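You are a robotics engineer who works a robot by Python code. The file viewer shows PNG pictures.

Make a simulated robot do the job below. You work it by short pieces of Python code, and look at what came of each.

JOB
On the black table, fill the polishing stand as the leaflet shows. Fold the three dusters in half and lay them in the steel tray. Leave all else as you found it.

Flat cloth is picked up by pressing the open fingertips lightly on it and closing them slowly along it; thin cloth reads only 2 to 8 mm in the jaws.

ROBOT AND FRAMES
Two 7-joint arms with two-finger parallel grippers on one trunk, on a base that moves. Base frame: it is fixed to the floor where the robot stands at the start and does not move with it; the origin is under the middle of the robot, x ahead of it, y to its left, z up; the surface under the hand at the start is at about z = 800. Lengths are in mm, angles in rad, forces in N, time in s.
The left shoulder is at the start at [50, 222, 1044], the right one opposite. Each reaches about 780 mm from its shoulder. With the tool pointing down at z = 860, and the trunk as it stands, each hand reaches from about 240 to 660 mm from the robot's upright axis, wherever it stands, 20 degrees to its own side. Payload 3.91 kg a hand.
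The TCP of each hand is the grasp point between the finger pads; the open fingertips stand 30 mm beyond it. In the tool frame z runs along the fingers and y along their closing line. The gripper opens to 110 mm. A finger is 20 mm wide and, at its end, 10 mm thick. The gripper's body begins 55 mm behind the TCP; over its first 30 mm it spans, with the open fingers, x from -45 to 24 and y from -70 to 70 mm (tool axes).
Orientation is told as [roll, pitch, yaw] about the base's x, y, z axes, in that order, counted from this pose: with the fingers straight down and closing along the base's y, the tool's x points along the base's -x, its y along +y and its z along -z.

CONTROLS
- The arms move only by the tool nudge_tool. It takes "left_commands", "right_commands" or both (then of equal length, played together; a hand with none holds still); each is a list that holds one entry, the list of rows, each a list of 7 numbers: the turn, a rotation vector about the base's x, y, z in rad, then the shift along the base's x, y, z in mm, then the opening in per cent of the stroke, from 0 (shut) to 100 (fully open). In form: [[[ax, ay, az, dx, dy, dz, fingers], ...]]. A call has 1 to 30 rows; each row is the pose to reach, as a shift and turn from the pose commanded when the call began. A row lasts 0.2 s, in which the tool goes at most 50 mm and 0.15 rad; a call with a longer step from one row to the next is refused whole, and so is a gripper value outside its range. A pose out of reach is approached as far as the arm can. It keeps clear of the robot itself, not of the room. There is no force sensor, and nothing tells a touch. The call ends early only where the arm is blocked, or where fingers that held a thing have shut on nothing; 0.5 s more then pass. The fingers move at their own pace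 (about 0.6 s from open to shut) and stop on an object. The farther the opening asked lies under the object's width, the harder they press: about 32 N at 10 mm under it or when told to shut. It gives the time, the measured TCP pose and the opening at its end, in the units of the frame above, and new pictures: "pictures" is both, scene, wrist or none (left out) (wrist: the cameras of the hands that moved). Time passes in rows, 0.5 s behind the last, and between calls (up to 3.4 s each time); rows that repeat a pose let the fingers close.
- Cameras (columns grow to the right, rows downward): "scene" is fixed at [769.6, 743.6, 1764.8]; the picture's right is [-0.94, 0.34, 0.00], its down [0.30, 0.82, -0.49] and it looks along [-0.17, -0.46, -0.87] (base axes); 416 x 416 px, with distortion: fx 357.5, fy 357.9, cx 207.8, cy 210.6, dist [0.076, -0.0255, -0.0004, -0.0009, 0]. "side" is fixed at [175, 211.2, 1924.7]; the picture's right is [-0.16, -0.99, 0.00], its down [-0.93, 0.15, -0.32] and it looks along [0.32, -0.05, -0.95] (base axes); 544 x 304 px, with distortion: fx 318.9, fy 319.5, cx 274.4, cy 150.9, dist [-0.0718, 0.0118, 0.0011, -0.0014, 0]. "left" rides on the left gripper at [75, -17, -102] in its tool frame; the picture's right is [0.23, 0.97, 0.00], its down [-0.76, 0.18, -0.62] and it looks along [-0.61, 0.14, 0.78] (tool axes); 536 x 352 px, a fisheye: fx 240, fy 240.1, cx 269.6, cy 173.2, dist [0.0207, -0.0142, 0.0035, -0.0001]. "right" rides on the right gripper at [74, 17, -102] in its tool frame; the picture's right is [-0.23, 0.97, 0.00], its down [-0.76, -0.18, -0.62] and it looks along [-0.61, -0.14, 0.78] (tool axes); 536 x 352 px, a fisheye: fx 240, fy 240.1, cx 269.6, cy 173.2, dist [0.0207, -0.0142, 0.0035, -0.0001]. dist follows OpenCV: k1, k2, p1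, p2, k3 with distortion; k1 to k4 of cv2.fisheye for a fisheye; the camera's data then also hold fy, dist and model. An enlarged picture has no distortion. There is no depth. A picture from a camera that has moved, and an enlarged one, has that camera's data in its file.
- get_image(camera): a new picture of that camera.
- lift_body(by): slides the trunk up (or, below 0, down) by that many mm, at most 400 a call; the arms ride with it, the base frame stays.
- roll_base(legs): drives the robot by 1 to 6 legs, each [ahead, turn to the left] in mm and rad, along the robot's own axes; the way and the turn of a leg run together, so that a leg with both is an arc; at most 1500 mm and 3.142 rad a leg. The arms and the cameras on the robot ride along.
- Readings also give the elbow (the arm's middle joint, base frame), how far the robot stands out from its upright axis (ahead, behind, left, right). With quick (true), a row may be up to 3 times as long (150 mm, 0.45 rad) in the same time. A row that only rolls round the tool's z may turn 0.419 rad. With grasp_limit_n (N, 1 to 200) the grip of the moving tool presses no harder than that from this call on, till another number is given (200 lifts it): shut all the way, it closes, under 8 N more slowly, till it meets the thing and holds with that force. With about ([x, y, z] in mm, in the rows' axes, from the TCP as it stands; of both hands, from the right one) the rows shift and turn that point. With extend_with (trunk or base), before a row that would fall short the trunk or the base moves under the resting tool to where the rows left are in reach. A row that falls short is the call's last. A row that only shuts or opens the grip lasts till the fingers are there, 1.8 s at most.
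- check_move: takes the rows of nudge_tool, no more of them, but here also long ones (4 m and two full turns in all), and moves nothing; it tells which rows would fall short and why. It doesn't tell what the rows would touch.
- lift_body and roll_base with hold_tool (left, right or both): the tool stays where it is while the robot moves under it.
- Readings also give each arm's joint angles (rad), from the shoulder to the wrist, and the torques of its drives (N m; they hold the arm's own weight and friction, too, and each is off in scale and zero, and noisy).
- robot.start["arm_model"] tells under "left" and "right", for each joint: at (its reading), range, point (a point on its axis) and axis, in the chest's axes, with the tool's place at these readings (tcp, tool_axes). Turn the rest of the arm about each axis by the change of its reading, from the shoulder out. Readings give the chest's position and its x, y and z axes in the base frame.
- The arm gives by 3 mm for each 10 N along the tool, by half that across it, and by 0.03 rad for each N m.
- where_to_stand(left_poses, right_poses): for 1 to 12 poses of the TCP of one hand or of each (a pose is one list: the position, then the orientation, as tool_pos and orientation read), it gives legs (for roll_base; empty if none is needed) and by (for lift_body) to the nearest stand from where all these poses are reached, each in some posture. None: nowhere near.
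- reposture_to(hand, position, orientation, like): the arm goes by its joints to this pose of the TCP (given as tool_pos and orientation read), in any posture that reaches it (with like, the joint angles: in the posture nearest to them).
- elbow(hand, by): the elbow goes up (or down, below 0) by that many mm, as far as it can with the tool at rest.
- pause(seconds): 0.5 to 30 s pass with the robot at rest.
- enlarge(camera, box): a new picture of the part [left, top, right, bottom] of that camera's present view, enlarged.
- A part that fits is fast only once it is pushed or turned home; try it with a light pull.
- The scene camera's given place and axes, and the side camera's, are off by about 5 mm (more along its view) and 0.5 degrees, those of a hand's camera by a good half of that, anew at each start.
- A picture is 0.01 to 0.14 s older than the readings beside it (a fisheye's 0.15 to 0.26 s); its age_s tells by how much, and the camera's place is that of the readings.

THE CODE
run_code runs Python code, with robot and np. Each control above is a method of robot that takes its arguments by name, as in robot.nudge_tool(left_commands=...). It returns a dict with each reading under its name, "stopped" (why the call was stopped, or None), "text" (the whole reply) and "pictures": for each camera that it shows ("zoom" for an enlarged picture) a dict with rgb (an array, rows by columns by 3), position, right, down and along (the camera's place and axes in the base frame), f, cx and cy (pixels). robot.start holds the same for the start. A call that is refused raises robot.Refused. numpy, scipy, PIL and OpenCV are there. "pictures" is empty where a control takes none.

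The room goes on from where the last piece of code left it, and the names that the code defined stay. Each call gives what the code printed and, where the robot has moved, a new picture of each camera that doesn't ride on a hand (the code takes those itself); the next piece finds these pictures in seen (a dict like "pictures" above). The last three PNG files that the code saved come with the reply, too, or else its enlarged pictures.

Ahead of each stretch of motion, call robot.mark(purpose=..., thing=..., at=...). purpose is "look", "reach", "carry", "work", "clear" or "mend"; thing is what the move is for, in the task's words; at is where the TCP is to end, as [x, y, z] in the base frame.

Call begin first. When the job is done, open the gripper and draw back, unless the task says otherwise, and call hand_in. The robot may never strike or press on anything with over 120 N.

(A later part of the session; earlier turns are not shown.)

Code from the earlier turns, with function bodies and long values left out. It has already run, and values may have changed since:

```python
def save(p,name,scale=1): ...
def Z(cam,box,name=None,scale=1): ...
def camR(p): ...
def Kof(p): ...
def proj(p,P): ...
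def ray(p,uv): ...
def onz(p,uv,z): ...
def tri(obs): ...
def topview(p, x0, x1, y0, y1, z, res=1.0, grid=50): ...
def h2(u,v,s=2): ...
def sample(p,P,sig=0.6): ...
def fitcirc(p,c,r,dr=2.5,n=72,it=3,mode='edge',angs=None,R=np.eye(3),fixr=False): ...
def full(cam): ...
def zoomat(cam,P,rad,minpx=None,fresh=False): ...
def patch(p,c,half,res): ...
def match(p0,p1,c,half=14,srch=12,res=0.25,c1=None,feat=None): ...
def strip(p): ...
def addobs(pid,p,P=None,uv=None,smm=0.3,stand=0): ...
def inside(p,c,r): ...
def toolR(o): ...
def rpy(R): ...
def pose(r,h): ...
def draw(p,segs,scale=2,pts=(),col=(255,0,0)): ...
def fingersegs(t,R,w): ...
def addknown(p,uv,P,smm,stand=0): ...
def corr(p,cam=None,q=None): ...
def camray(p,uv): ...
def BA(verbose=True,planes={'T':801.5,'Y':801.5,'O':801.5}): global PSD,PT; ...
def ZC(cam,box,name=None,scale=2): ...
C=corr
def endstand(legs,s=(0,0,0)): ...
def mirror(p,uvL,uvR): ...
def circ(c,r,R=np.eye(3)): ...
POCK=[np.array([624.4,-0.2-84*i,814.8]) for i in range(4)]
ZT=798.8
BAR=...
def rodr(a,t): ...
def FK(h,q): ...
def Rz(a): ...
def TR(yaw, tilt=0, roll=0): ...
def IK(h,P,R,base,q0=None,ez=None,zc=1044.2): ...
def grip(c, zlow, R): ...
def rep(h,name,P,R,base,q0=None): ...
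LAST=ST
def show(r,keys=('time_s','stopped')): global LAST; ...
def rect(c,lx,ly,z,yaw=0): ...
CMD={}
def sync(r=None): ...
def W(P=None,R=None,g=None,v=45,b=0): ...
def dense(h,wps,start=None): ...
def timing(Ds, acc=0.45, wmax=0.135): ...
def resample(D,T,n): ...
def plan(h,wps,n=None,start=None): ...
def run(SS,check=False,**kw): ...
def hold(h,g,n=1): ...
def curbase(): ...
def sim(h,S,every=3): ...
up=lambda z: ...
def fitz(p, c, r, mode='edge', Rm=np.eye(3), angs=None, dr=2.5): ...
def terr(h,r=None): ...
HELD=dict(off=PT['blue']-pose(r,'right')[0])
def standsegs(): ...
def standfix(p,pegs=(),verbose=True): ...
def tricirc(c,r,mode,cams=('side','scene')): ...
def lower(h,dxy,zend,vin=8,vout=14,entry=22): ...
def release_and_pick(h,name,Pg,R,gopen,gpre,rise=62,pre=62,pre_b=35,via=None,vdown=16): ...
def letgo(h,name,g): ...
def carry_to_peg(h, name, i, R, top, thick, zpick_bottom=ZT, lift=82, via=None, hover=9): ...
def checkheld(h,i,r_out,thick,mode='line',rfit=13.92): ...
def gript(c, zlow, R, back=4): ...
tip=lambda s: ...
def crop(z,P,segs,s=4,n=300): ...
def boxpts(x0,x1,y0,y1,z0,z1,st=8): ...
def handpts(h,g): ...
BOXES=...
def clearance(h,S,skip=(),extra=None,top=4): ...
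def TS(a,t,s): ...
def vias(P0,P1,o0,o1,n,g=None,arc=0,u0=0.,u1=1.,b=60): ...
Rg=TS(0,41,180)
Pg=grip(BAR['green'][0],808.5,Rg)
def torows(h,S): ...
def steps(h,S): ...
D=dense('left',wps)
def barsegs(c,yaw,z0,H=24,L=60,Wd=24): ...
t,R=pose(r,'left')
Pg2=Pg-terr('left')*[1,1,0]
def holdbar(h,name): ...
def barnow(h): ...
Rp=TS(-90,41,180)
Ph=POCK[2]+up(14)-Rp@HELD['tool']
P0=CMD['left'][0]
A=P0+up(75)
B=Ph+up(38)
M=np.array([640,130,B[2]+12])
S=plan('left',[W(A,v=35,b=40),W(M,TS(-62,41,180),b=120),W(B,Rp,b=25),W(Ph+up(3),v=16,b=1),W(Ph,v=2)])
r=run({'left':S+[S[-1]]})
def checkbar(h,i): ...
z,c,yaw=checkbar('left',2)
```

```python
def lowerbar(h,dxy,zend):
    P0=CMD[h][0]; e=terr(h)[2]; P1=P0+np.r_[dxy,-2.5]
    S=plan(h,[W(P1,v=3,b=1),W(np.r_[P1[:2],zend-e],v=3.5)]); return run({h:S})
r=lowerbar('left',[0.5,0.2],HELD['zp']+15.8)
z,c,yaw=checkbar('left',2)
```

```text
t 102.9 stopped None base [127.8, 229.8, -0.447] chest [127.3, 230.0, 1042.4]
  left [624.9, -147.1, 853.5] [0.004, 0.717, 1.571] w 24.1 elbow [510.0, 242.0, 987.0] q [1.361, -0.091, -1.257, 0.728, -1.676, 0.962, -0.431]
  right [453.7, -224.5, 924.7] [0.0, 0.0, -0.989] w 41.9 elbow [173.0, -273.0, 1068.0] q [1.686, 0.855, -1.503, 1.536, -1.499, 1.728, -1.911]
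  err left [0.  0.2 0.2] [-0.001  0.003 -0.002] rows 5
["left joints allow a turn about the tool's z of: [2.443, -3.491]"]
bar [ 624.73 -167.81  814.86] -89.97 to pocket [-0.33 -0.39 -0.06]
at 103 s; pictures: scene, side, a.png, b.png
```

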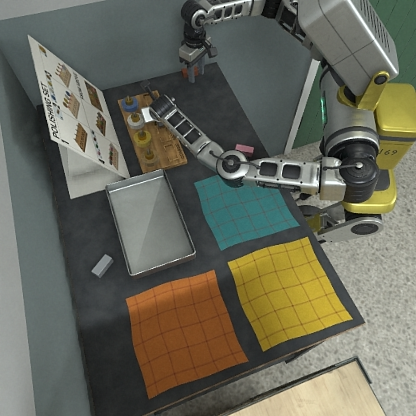

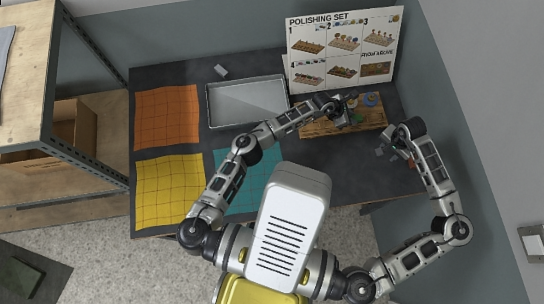

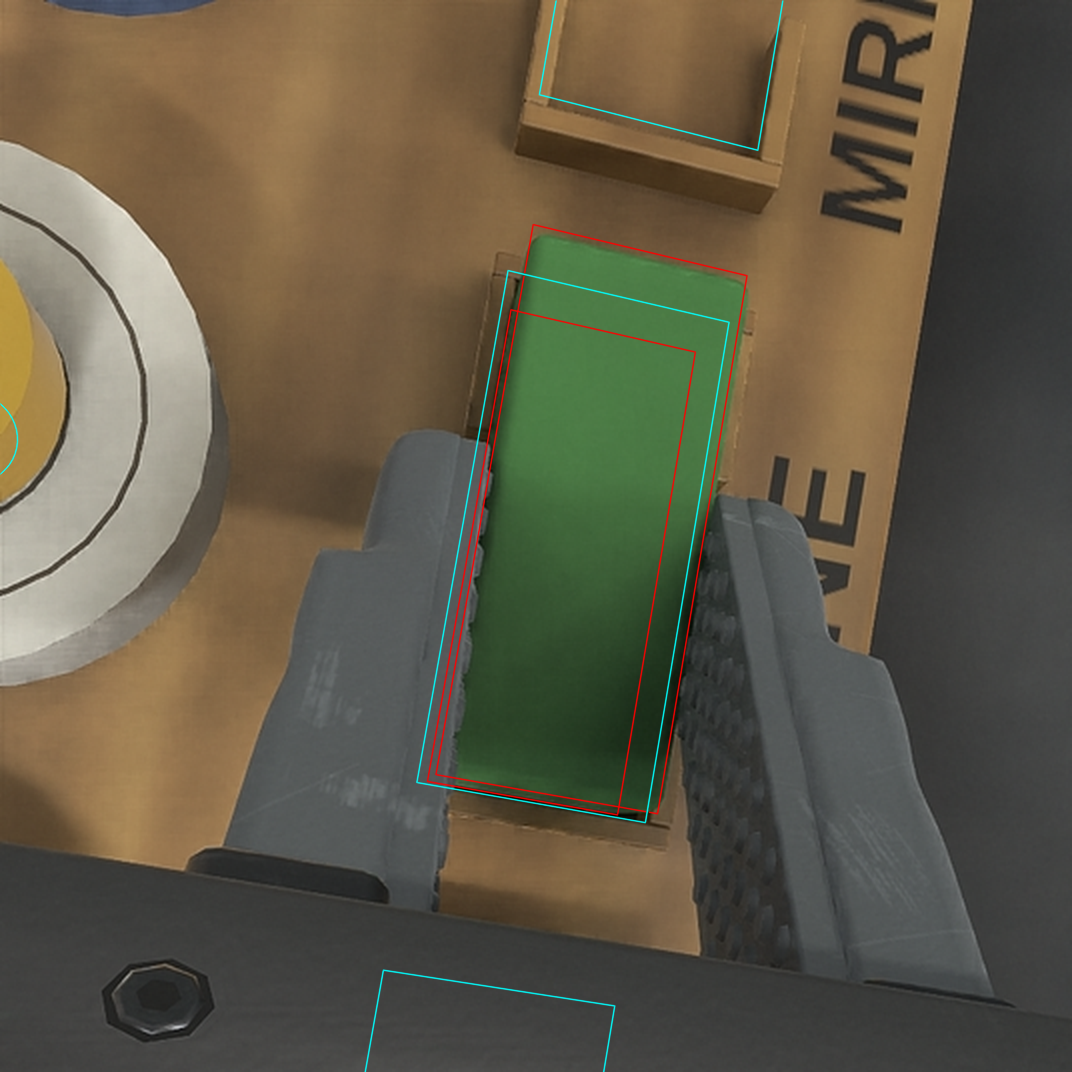

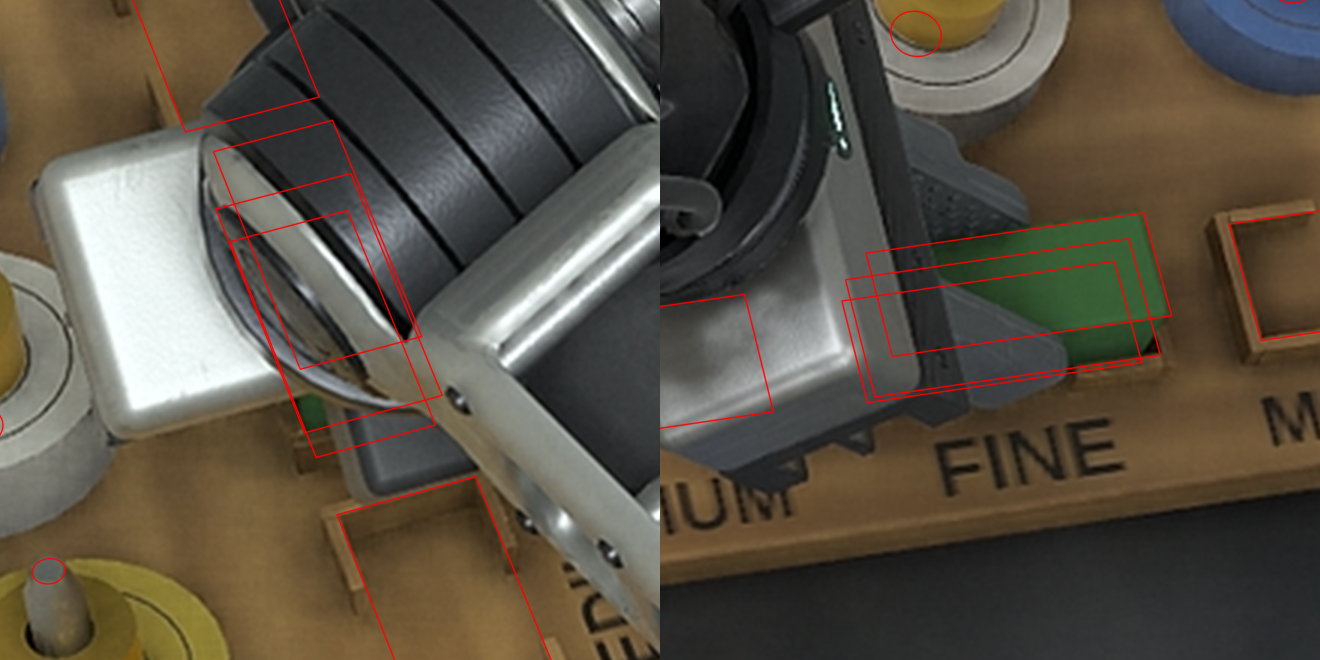

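```python
letgo('left','green bar',36)
BOXES['green']=[612,637,-199,-138,790,839]
Rg=TS(38.3,43,180); Pg=grip(BAR['grey'][0]-5*np.array([.785,.62]),808.5,Rg)
P0=CMD['left'][0]
S=release_and_pick('left','grey bar',Pg,Rg,36,38,rise=58,pre=72,via=vias(P0+up(58),Pg+up(72),(-90,41,180),(38.3,43,180),6,arc=12))
print([tip(s) for s in S]); clearance('left',S,top=8); sim('left',S,2); ck=run({'left':S},check=True)
```

```text
t 103.4 stopped None base [127.8, 229.8, -0.447] chest [127.3, 229.9, 1042.4]
  left [624.9, -147.1, 853.5] [0.002, 0.717, 1.571] w 36.0 elbow [510.0, 242.0, 987.0] q [1.361, -0.091, -1.258, 0.728, -1.676, 0.962, -0.431]
  right [453.8, -224.6, 924.7] [0.0, 0.0, -0.989] w 41.9 elbow [173.0, -273.0, 1068.0] q [1.686, 0.855, -1.503, 1.536, -1.499, 1.728, -1.911]
  err left [0.  0.2 0.2] [-0.001  0.002 -0.001] rows 1
["left joints allow a turn about the tool's z of: [2.443, -3.491]"]
[[625, -167, 844], [625, -167, 872], [636, -152, 890], [655, -126, 892], [673, -99, 894], [692, -72, 896], [711, -45, 897], [729, -18, 898], [747, 10, 899], [765, 38, 900], [782, 66, 900], [800, 95, 899], [817, 123, 899], [833, 152, 898], [849, 180, 897], [865, 209, 895], [881, 237, 893], [896, 265, 891], [910, 293, 884], [917, 305, 860], [917, 305, 836], [917, 305, 823], [917, 305, 815]]
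left clear [('tray f', (4.6, 22)), ('green', (5.1, 0)), ('table', (9.7, 22)), ('pockets', (14.2, 0)), ('wheel2', (14.7, 0)), ('board', (22.2, 0)), ('ring2', (24.2, 0)), ('peg1', (24.7, 4))]
left elbow y 244.0 422.0 qmin [ 1.48 -0.07 -1.65  0.62 -2.29  0.82 -0.43] qmax [ 1.63  0.56 -1.59  1.4  -1.26  1.43  1.5 ] err 0.0
23 rows: every row is in reach
at 103 s; pictures: scene, side
```

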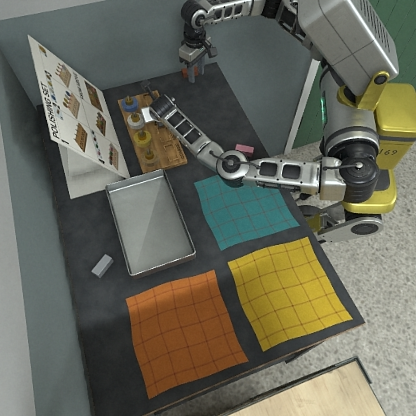

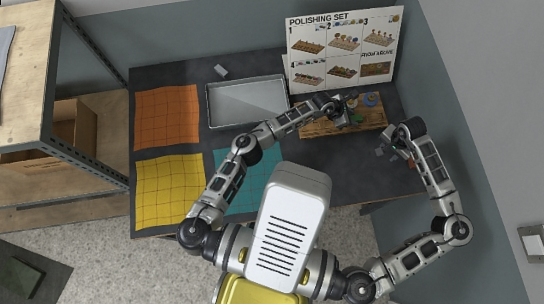

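```python
for t_,off,zl,g in ((43,5,808.5,38),(43,0,810,36),(41,5,810,36),(41,2,810,36),(40,6,810.5,36),(39,8,810.5,36)):
    Rg=TS(38.3,t_,180); Pg=grip(BAR['grey'][0]-off*np.array([.785,.62]),zl,Rg)
    q,e,el,d=IK('left',Pg,Rg,curbase(),[1.5,.4,-1.6,.7,-2.2,1.3,1.5])
    hp=handpts('left',g); X=Pg+hp@Rg.T; b=BOXES['tray f']; dd=np.linalg.norm(np.maximum(0,np.maximum(np.array(b[0::2])-X,X-np.array(b[1::2]))),axis=1)
    f=hp[:,2]>-54
    print(t_,off,zl,'d',round(d),'q4',q[3].round(2),'fingers',dd[f].min().round(1),'body',dd[~f].min().round(1),hp[~f][dd[~f].argmin()])
```

```text
43 5 808.5 d 570 q4 0.62 fingers 4.6 body 5.8 [-48.  14. -55.]
43 0 810 d 572 q4 0.58 fingers 8.9 body 7.2 [-48.  14. -55.]
41 5 810 d 572 q4 0.59 fingers 7.7 body 10.2 [-48.  14. -55.]
41 2 810 d 574 q4 0.56 fingers 9.1 body 10.2 [-48.  14. -55.]
40 6 810.5 d 573 q4 0.58 fingers 7.5 body 12.2 [-48.  14. -55.]
39 8 810.5 d 573 q4 0.57 fingers 6.5 body 13.7 [-48.  14. -55.]
at 103 s; pictures: none, as the robot has not moved
```

```python
Rg=TS(38.3,41,180); Pg=grip(BAR['grey'][0]-2*np.array([.785,.62]),810,Rg)
S=release_and_pick('left','grey bar',Pg,Rg,36,36,rise=58,pre=72,via=vias(P0+up(58),Pg+up(72),(-90,41,180),(38.3,41,180),6,arc=12))
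clearance('left',S,top=3); ck=run({'left':S},check=True); assert 'every row is in reach' in ck['text']
r=run({'left':S+[(Pg,Rg,0)]})
assert 20<r['left_width']<26
holdbar('left','grey'); print(HELD['tool']); HELD['tool'][1]=0
HELD['Rbar']=Rg.T@Rz(BAR['grey'][1])
Rp=TS(-90,41,180); Ph=POCK[0]+up(14)-Rp@HELD['tool']
robot.mark(purpose='carry',thing='grey bar',at=(Ph-up(14)).round().tolist())
P0=CMD['left'][0]; A=P0+up(72); B=Ph+up(42)
S=plan('left',[W(A,v=35,b=30)]+vias(A,B,(38.3,41,180),(-90,41,180),5,arc=10)+[W(B,Rp,b=20),W(Ph+up(3),v=16,b=1),W(Ph,v=2)])
print([tip(s) for s in S]); clearance('left',[(a,b,24) for a,b,c in S],top=6); ck=run({'left':S},check=True)
```

```text
left clear [('green', (5.1, 0)), ('tray f', (9.1, 22)), ('table', (11.2, 22))]
23 rows: every row is in reach
t 109.1 stopped None base [127.8, 229.8, -0.447] chest [127.3, 229.9, 1047.8]
  left [904.0, 294.5, 839.0] [0.004, 0.714, -2.473] w 24.1 elbow [561.0, 370.0, 1006.0] q [1.414, 0.377, -1.415, 0.559, -2.435, 1.33, 1.405]
  right [453.8, -224.6, 924.7] [0.0, 0.0, -0.989] w 41.9 elbow [173.0, -273.0, 1071.0] q [1.677, 0.859, -1.506, 1.539, -1.504, 1.717, -1.911]
  err left [ 0.2 -0.5 -0.2] [-0.003 -0.001 -0.002] rows 24
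["left joints allow a turn about the tool's z of: [4.363, -1.571]"]
[-9.85071225 -0.67185803 44.65425036]
[[919, 307, 829], [919, 307, 860], [910, 295, 887], [895, 277, 892], [879, 259, 893], [864, 241, 895], [848, 222, 896], [832, 204, 897], [815, 185, 898], [798, 167, 898], [781, 149, 898], [763, 131, 898], [745, 113, 897], [727, 95, 897], [709, 77, 896], [691, 60, 895], [672, 43, 893], [653, 27, 891], [635, 11, 889], [625, 2, 873], [624, 2, 858], [624, 2, 848], [624, 2, 846]]
left clear [('pockets', (16.8, 22)), ('tray f', (19.4, 0)), ('wheel0', (21.7, 22)), ('table', (24.1, 0)), ('board', (24.8, 22)), ('ring0', (31.1, 22))]
23 rows: every row is in reach
at 109 s; pictures: scene, side
```

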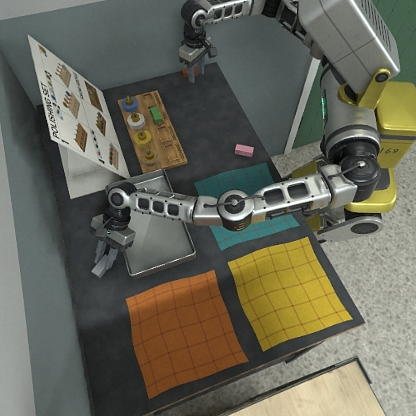

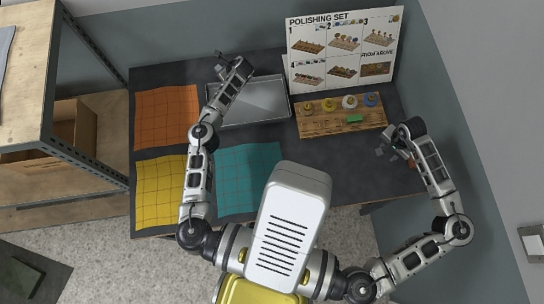

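```python
r=run({'left':S+[S[-1]]})
z,c,yaw=checkbar('left',0)
```

```text
t 113.9 stopped None base [127.8, 229.8, -0.447] chest [127.4, 229.9, 1048.0]
  left [624.3, 22.0, 868.6] [0.0, 0.714, 1.571] w 24.1 elbow [560.0, 427.0, 987.0] q [1.316, 0.562, -1.326, 1.566, -1.663, 0.97, -0.19]
  right [453.9, -224.6, 924.7] [0.0, 0.0, -0.989] w 41.9 elbow [173.0, -273.0, 1071.0] q [1.677, 0.859, -1.506, 1.539, -1.504, 1.717, -1.911]
  err left [-0.1  0.3 -0.4] [0.002 0.    0.   ] rows 24
["left joints allow a turn about the tool's z of: [2.793, -3.142]"]
bar [624.3   0.2 828.4] -89.99 to pocket [  0.1  -0.4 -13.6]
at 114 s; pictures: scene, side, a.png, b.png
```

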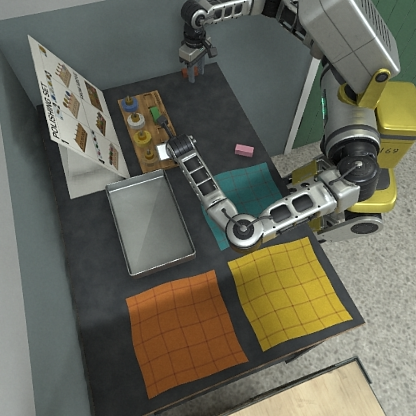

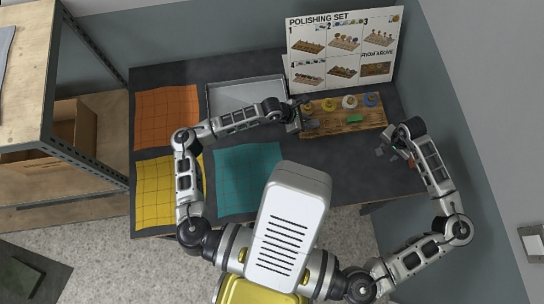

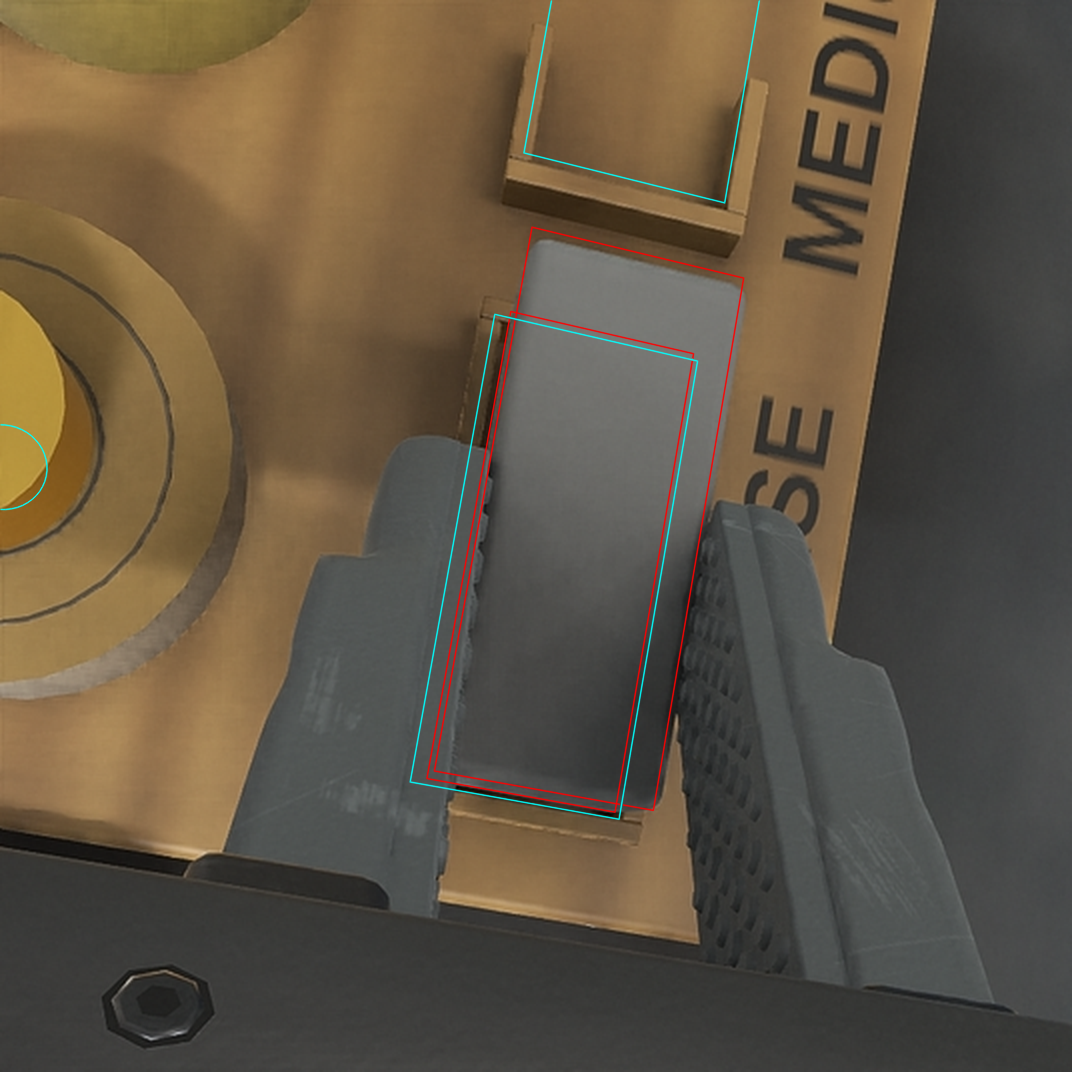

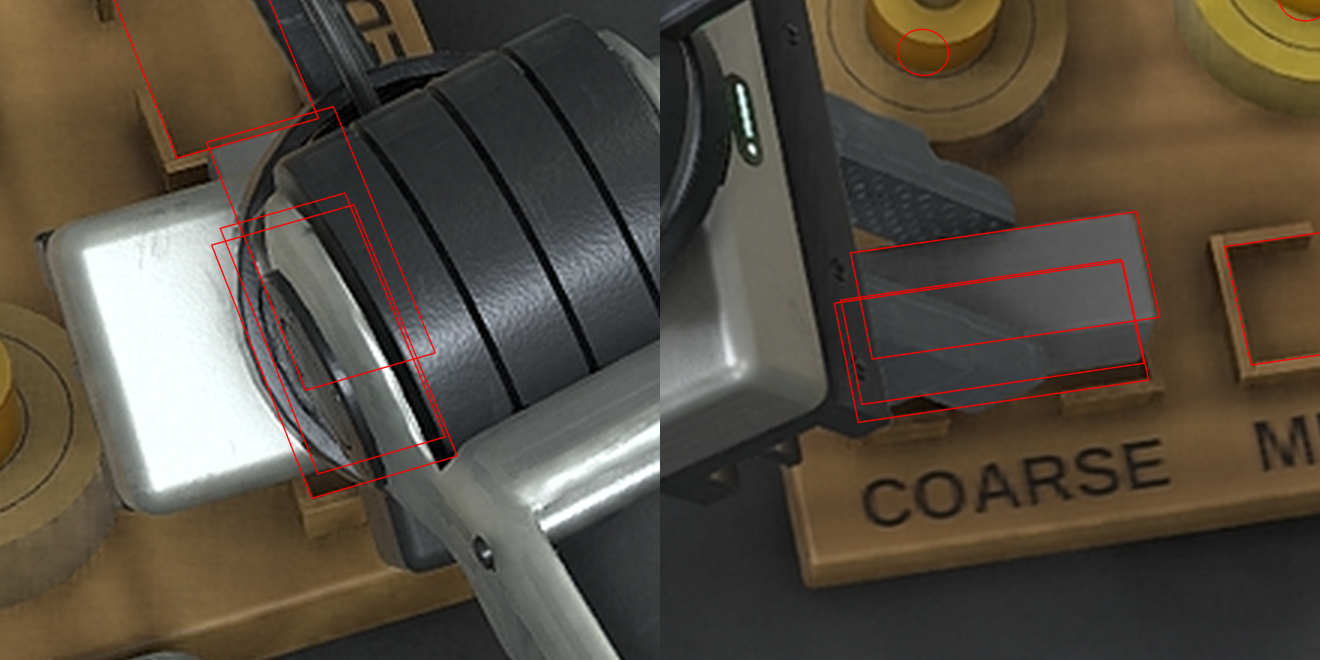

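```python
r=lowerbar('left',[0.1,-0.55],HELD['zp']+15.8)
assert abs(terr('left')[2])<1.2
letgo('left','grey bar',36)
BOXES['grey']=[612,637,-31,30,790,839]
z=zoomat('left',POCK[0]+up(10),48,fresh=True); save(draw(C(z),standsegs(),1),'a.png')
# shelf corner post
sS=ZC('side',[20,120,140,200],'b.png'); sC=ZC('scene',[310,335,400,416],'c.png')
```

```text
t 115.2 stopped None base [127.8, 229.8, -0.447] chest [127.4, 229.9, 1048.0]
  left [624.9, 21.2, 855.2] [0.0, 0.714, 1.571] w 24.1 elbow [559.0, 426.0, 981.0] q [1.293, 0.557, -1.335, 1.553, -1.676, 0.948, -0.202]
  right [453.9, -224.6, 924.7] [0.0, 0.0, -0.989] w 41.9 elbow [173.0, -273.0, 1071.0] q [1.677, 0.859, -1.506, 1.539, -1.504, 1.717, -1.911]
  err left [0.4 0.1 0. ] [0.002 0.    0.   ] rows 5
["left joints allow a turn about the tool's z of: [2.793, -3.142]"]
t 115.8 stopped None base [127.8, 229.8, -0.447] chest [127.3, 229.9, 1048.0]
  left [625.0, 21.1, 855.3] [0.0, 0.714, 1.571] w 36.0 elbow [559.0, 426.0, 981.0] q [1.293, 0.557, -1.335, 1.553, -1.676, 0.948, -0.202]
  right [453.8, -224.6, 924.7] [0.0, 0.0, -0.989] w 41.9 elbow [173.0, -273.0, 1071.0] q [1.677, 0.859, -1.506, 1.539, -1.504, 1.717, -1.911]
  err left [ 0.5 -0.   0.1] [0.002 0.    0.   ] rows 1
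["left joints allow a turn about the tool's z of: [2.793, -3.142]"]
at 116 s; pictures: scene, side, a.png, b.png, c.png
```

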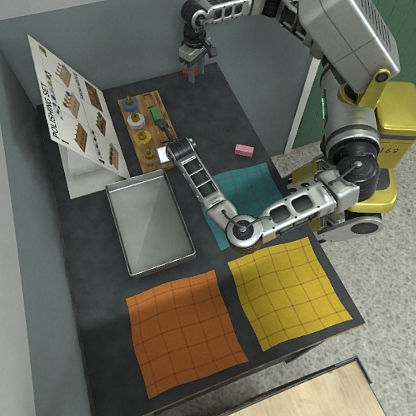

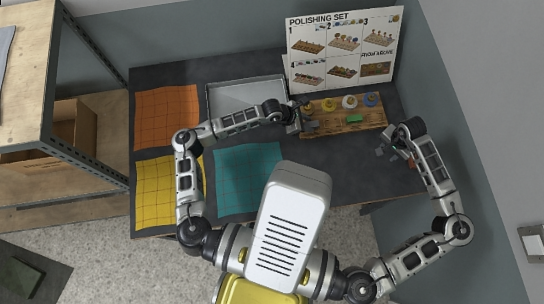

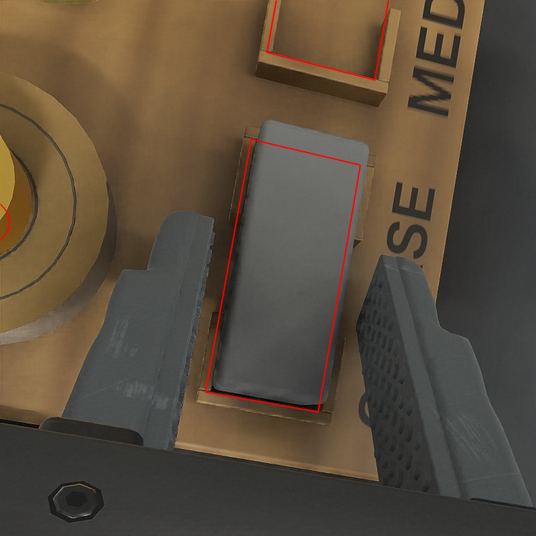

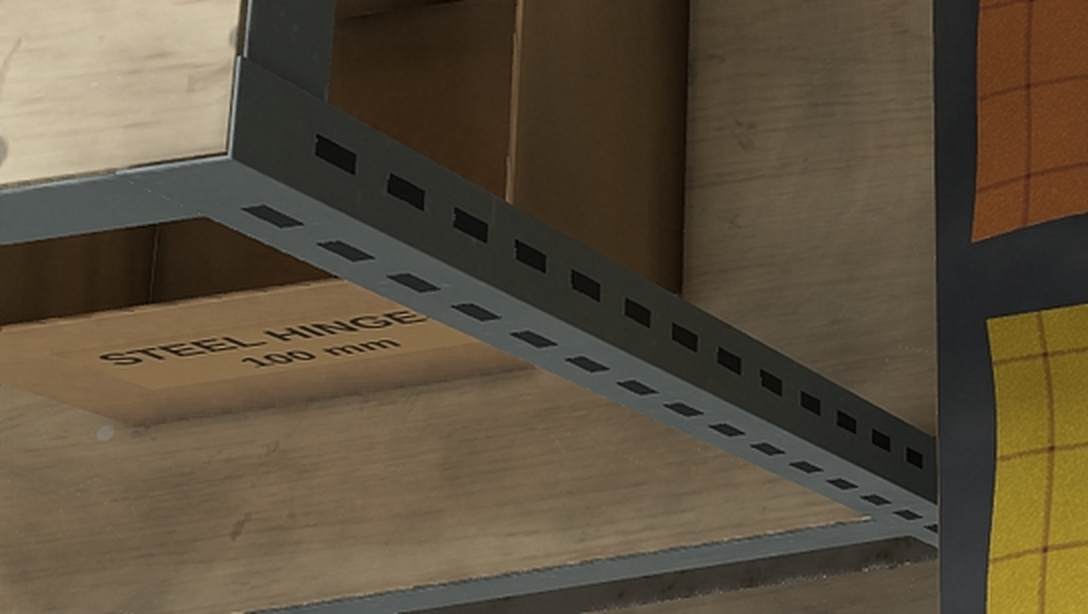

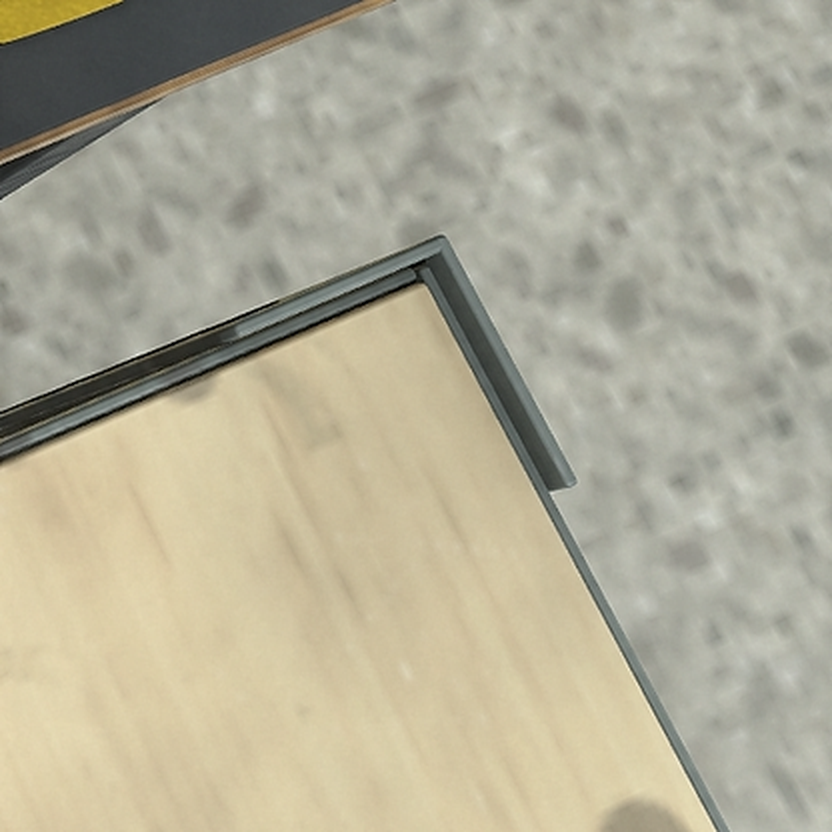

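```python
X,e=tri([(C(sS),h2(229,155)),(C(sC),h2(443,237))]); print('shelf corner',X,e)
robot.mark(purpose='clear',thing='grey bar',at=[530,270,930])
P0=CMD['left'][0]
S=plan('left',[W(P0+up(52),v=30,b=15),W([530,270,930],TR(56,0),46)])
clearance('left',S); r=run({'left':S})
zb=zoomat('right',np.r_[BAR['brown'][0],812],45,fresh=True); save(draw(C(zb),barsegs(*BAR['brown'],ZT)),'a.png')
Rg=TR(-94.6,15); Pg=grip(BAR['brown'][0],809.5,Rg)
S=plan('right',[W(Pg+up(55),Rg,76,b=25),W(Pg+up(14),v=22,b=3),W(Pg,v=9)])
print([tip(s) for s in S]); clearance('right',S); sim('right',S,2); ck=run({'right':S},check=True)
```

```text
shelf corner [ 541.18199695  748.90640272 1199.55231491] [0.03, 0.03]
left clear [('grey', (5.5, 0)), ('wheel0', (15.9, 0)), ('pockets', (16.5, 0)), ('board', (24.4, 0))]
t 118.3 stopped None base [127.8, 229.8, -0.447] chest [127.3, 229.9, 1047.2]
  left [529.8, 270.4, 929.8] [0.0, 0.0, 0.979] w 44.5 elbow [529.0, 553.0, 1061.0] q [1.623, 1.018, -1.354, 2.189, -1.396, 1.765, -0.524]
  right [453.8, -224.6, 924.7] [0.0, 0.0, -0.989] w 41.9 elbow [173.0, -273.0, 1071.0] q [1.677, 0.859, -1.506, 1.539, -1.504, 1.717, -1.911]
  err left [-0.2  0.4 -0.2] [0.    0.    0.002] rows 10
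["left joints allow a turn about the tool's z of: [2.443, -3.491]"]
[[453, -231, 893], [451, -247, 890], [449, -270, 885], [446, -292, 880], [443, -315, 875], [440, -337, 869], [438, -352, 852], [438, -352, 831], [438, -352, 820], [438, -352, 812]]
right clear [('table', (10.7, 9)), ('wall', (21.4, 9)), ('board', (97.6, 9)), ('pockets', (116.6, 9))]
right elbow y -280.0 -273.0 qmin [ 1.54  0.86 -1.64  1.39 -1.84  1.54 -1.89] qmax [ 1.76  0.93 -1.6   1.54 -1.47  1.66 -1.46] err 0.0
10 rows: every row is in reach
at 118 s; pictures: scene, side, a.png
```

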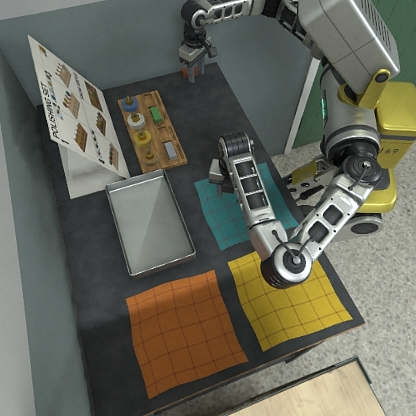

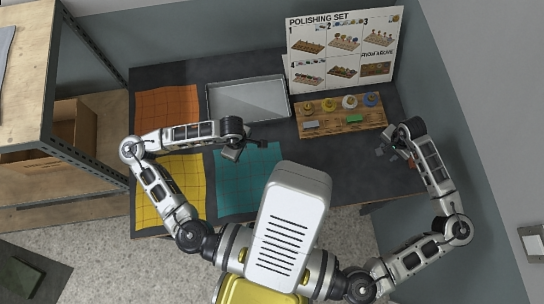

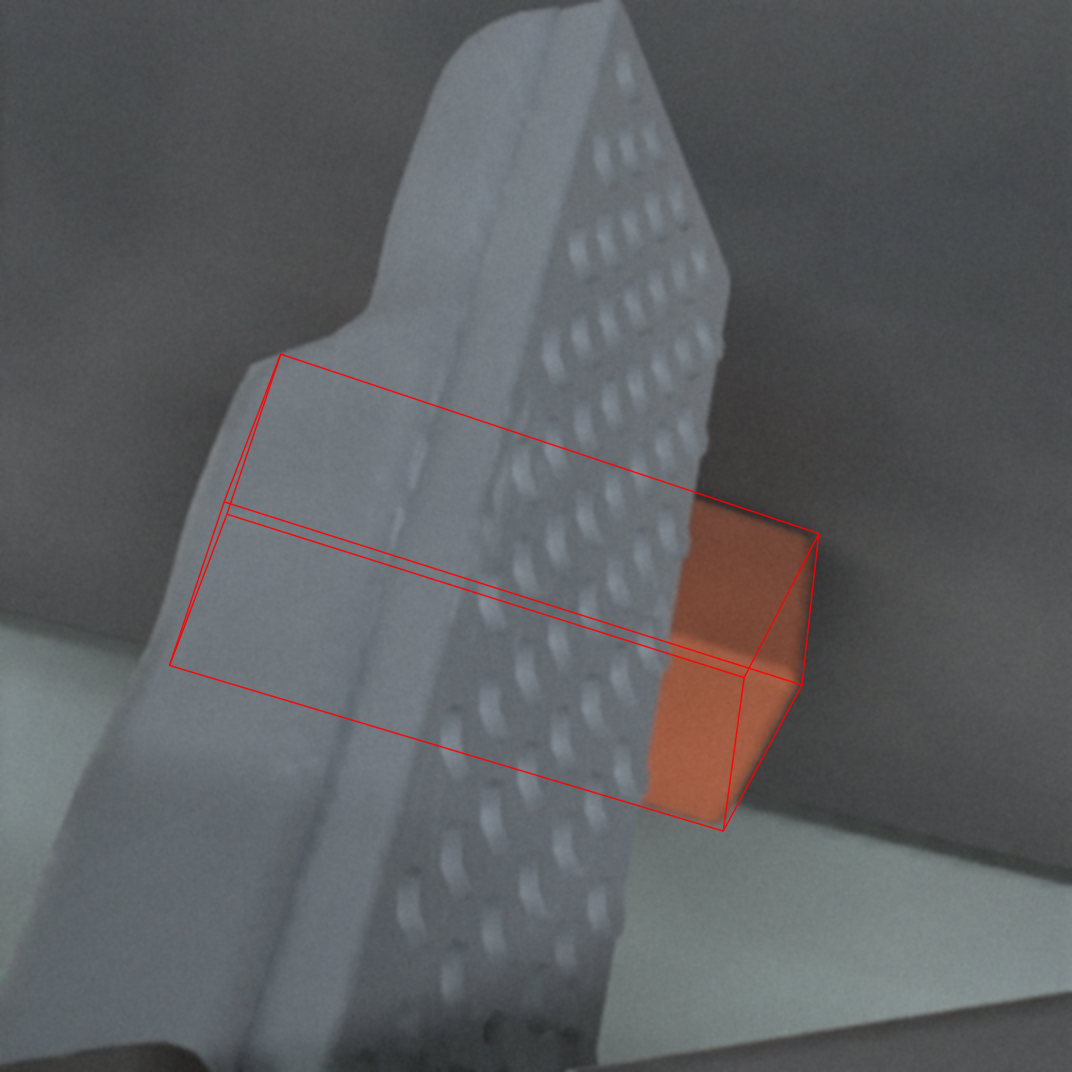

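```python
Pg=grip(BAR['brown'][0],808.5,Rg)
robot.mark(purpose='reach',thing='brown bar',at=Pg.round().tolist())
S=plan('right',[W(Pg+up(55),Rg,76,b=25),W(Pg+up(14),v=22,b=3),W(Pg,v=9)])
r=run({'right':S+[(Pg,Rg,0)]})
assert 56<r['right_width']<62
holdbar('right','brown'); print(HELD['tool']); HELD['tool'][1]=0
HELD['Rbar']=Rg.T@Rz(BAR['brown'][1])
Rp=TR(0,15); Ph=POCK[1]+up(14)-Rp@HELD['tool']
robot.mark(purpose='carry',thing='brown bar',at=(Ph-up(14)).round().tolist())
P0=CMD['right'][0]; A=P0+up(68)+[0,8,0]; B=Ph+up(36)
S=plan('right',[W(A,v=35,b=40),W(B,Rp,b=18),W(Ph+up(3),v=16,b=1),W(Ph,v=2)])
print([tip(s) for s in S]); clearance('right',[(a,b,60) for a,b,c in S],top=6); sim('right',S,2); ck=run({'right':S},check=True)
```

```text
t 121.6 stopped None base [127.8, 229.8, -0.447] chest [127.3, 229.9, 1047.2]
  left [530.0, 270.1, 929.9] [0.0, 0.0, 0.979] w 44.5 elbow [529.0, 553.0, 1061.0] q [1.623, 1.016, -1.356, 2.187, -1.396, 1.766, -0.524]
  right [437.6, -344.1, 840.2] [0.005, -0.26, -1.651] w 59.0 elbow [153.0, -280.0, 1041.0] q [1.545, 0.932, -1.609, 1.396, -1.836, 1.532, -1.461]
  err right [-0.6  0.3  0.1] [ 0.001 -0.005  0.001] rows 11
["right joints allow a turn about the tool's z of: [4.538, -1.571]"]
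[ 2.93686741  0.43064169 42.0612572 ]
[[438, -351, 824], [439, -346, 854], [451, -326, 876], [466, -306, 879], [481, -286, 879], [496, -266, 879], [511, -245, 878], [526, -225, 878], [541, -204, 878], [555, -184, 878], [570, -163, 878], [585, -142, 878], [599, -121, 877], [613, -101, 877], [623, -86, 869], [624, -84, 853], [624, -84, 843], [624, -84, 841]]
right clear [('grey', (13.2, 17)), ('green', (13.8, 17)), ('pockets', (15.6, 17)), ('table', (22.5, 0)), ('wall', (22.9, 0)), ('board', (23.6, 17))]
right elbow y -280.0 -191.0 qmin [ 1.57  0.35 -1.64  1.24 -1.82  1.33 -2.68] qmax [ 1.71  0.93 -1.58  1.5  -1.62  1.63 -1.46] err 0.0
18 rows: every row is in reach
at 122 s; pictures: scene, side
```

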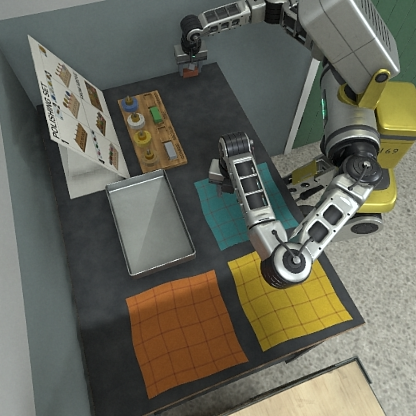

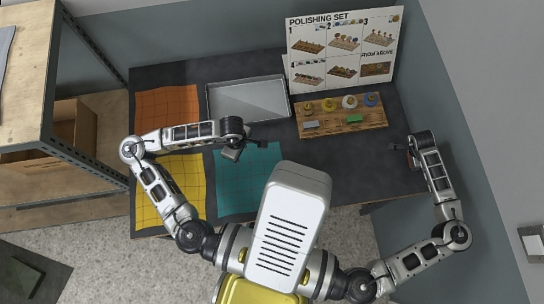

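```python
r=run({'right':S+[S[-1]]})
_bs=barsegs
def barsegs(c,yaw,z0,H=22,L=60,Wd=24): return _bs(c,yaw,z0,H,L,Wd)
z,c,yaw=checkbar('right',1)
```

```text
t 125.5 stopped None base [127.8, 229.8, -0.447] chest [127.4, 229.9, 1046.6]
  left [530.0, 270.0, 929.9] [0.0, 0.0, 0.979] w 44.5 elbow [529.0, 553.0, 1060.0] q [1.625, 1.016, -1.354, 2.187, -1.395, 1.766, -0.524]
  right [616.2, -84.5, 870.1] [0.002, -0.265, -0.004] w 59.0 elbow [298.0, -191.0, 1046.0] q [1.567, 0.351, -1.539, 1.246, -1.7, 1.36, -2.679]
  err right [-0.2 -0.3 -0.1] [ 0.002 -0.003 -0.003] rows 19
["right joints allow a turn about the tool's z of: [5.76, -0.175]"]
bar [624.38 -84.45 828.74] 89.8 to pocket [  0.02   0.25 -13.94]
at 126 s; pictures: scene, side, a.png, b.png
```

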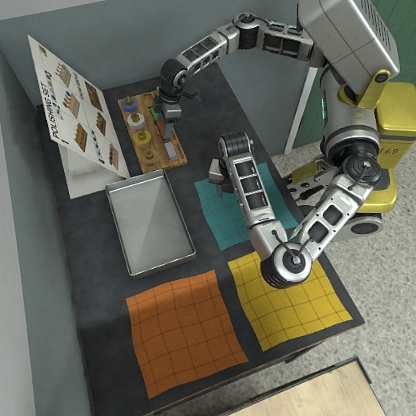

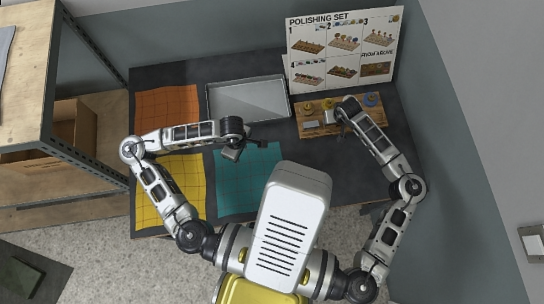

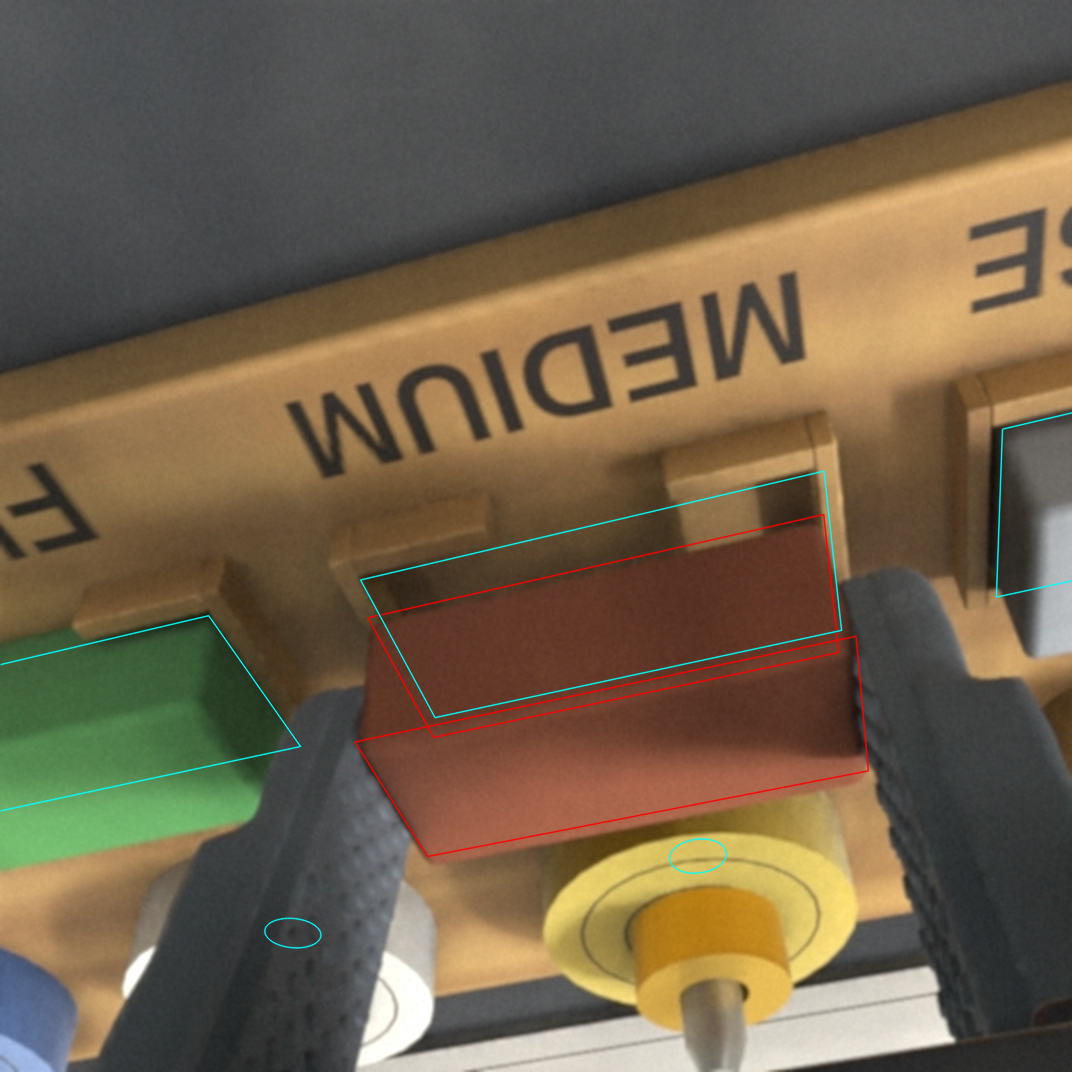

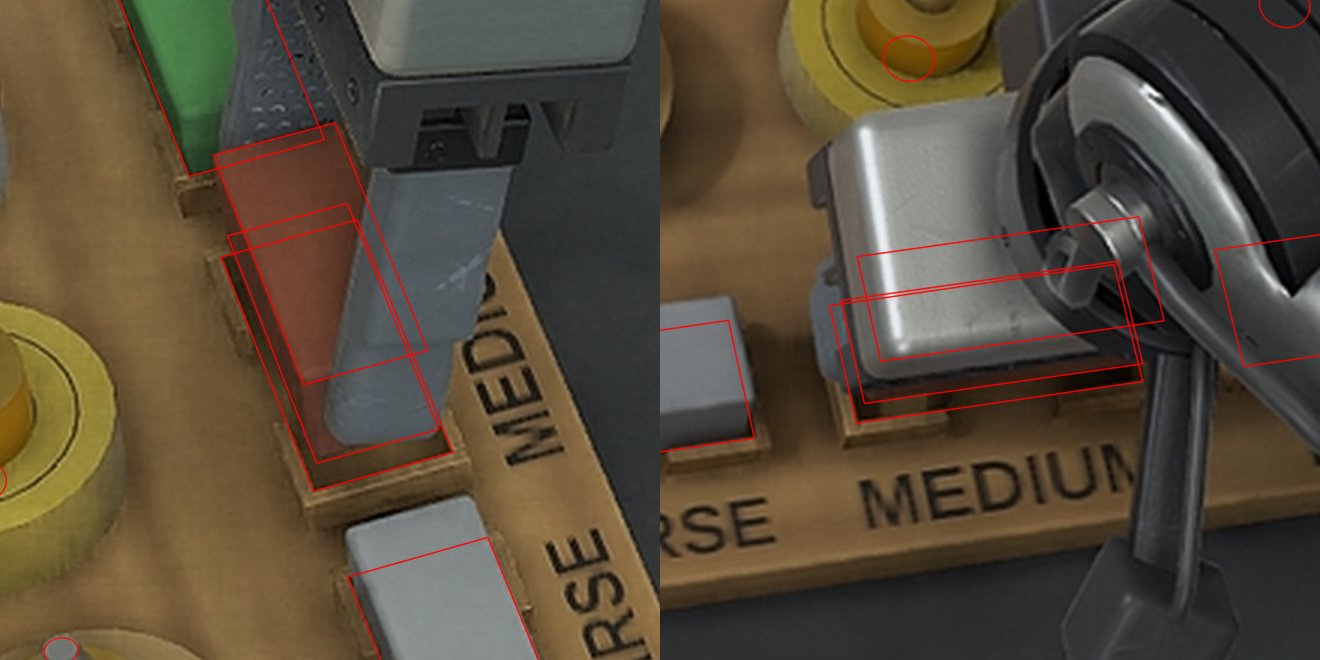

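```python
r=lowerbar('right',[-0.1,-0.25],HELD['zp']+15.7)
z,c,yaw=checkbar('right',1)
```

```text
t 126.8 stopped None base [127.8, 229.8, -0.447] chest [127.3, 229.9, 1046.6]
  left [530.0, 270.1, 929.9] [0.0, 0.0, 0.979] w 44.5 elbow [529.0, 553.0, 1060.0] q [1.625, 1.016, -1.354, 2.187, -1.393, 1.766, -0.524]
  right [616.5, -84.3, 856.3] [0.002, -0.265, -0.005] w 59.0 elbow [298.0, -191.0, 1039.0] q [1.545, 0.351, -1.55, 1.244, -1.714, 1.335, -2.676]
  err right [0.2 0.2 0.3] [ 0.002 -0.003 -0.004] rows 5
["right joints allow a turn about the tool's z of: [5.76, -0.175]"]
bar [624.68 -84.26 814.94] 89.74 to pocket [-0.28  0.06 -0.14]
at 127 s; pictures: scene, side, a.png, b.png
```

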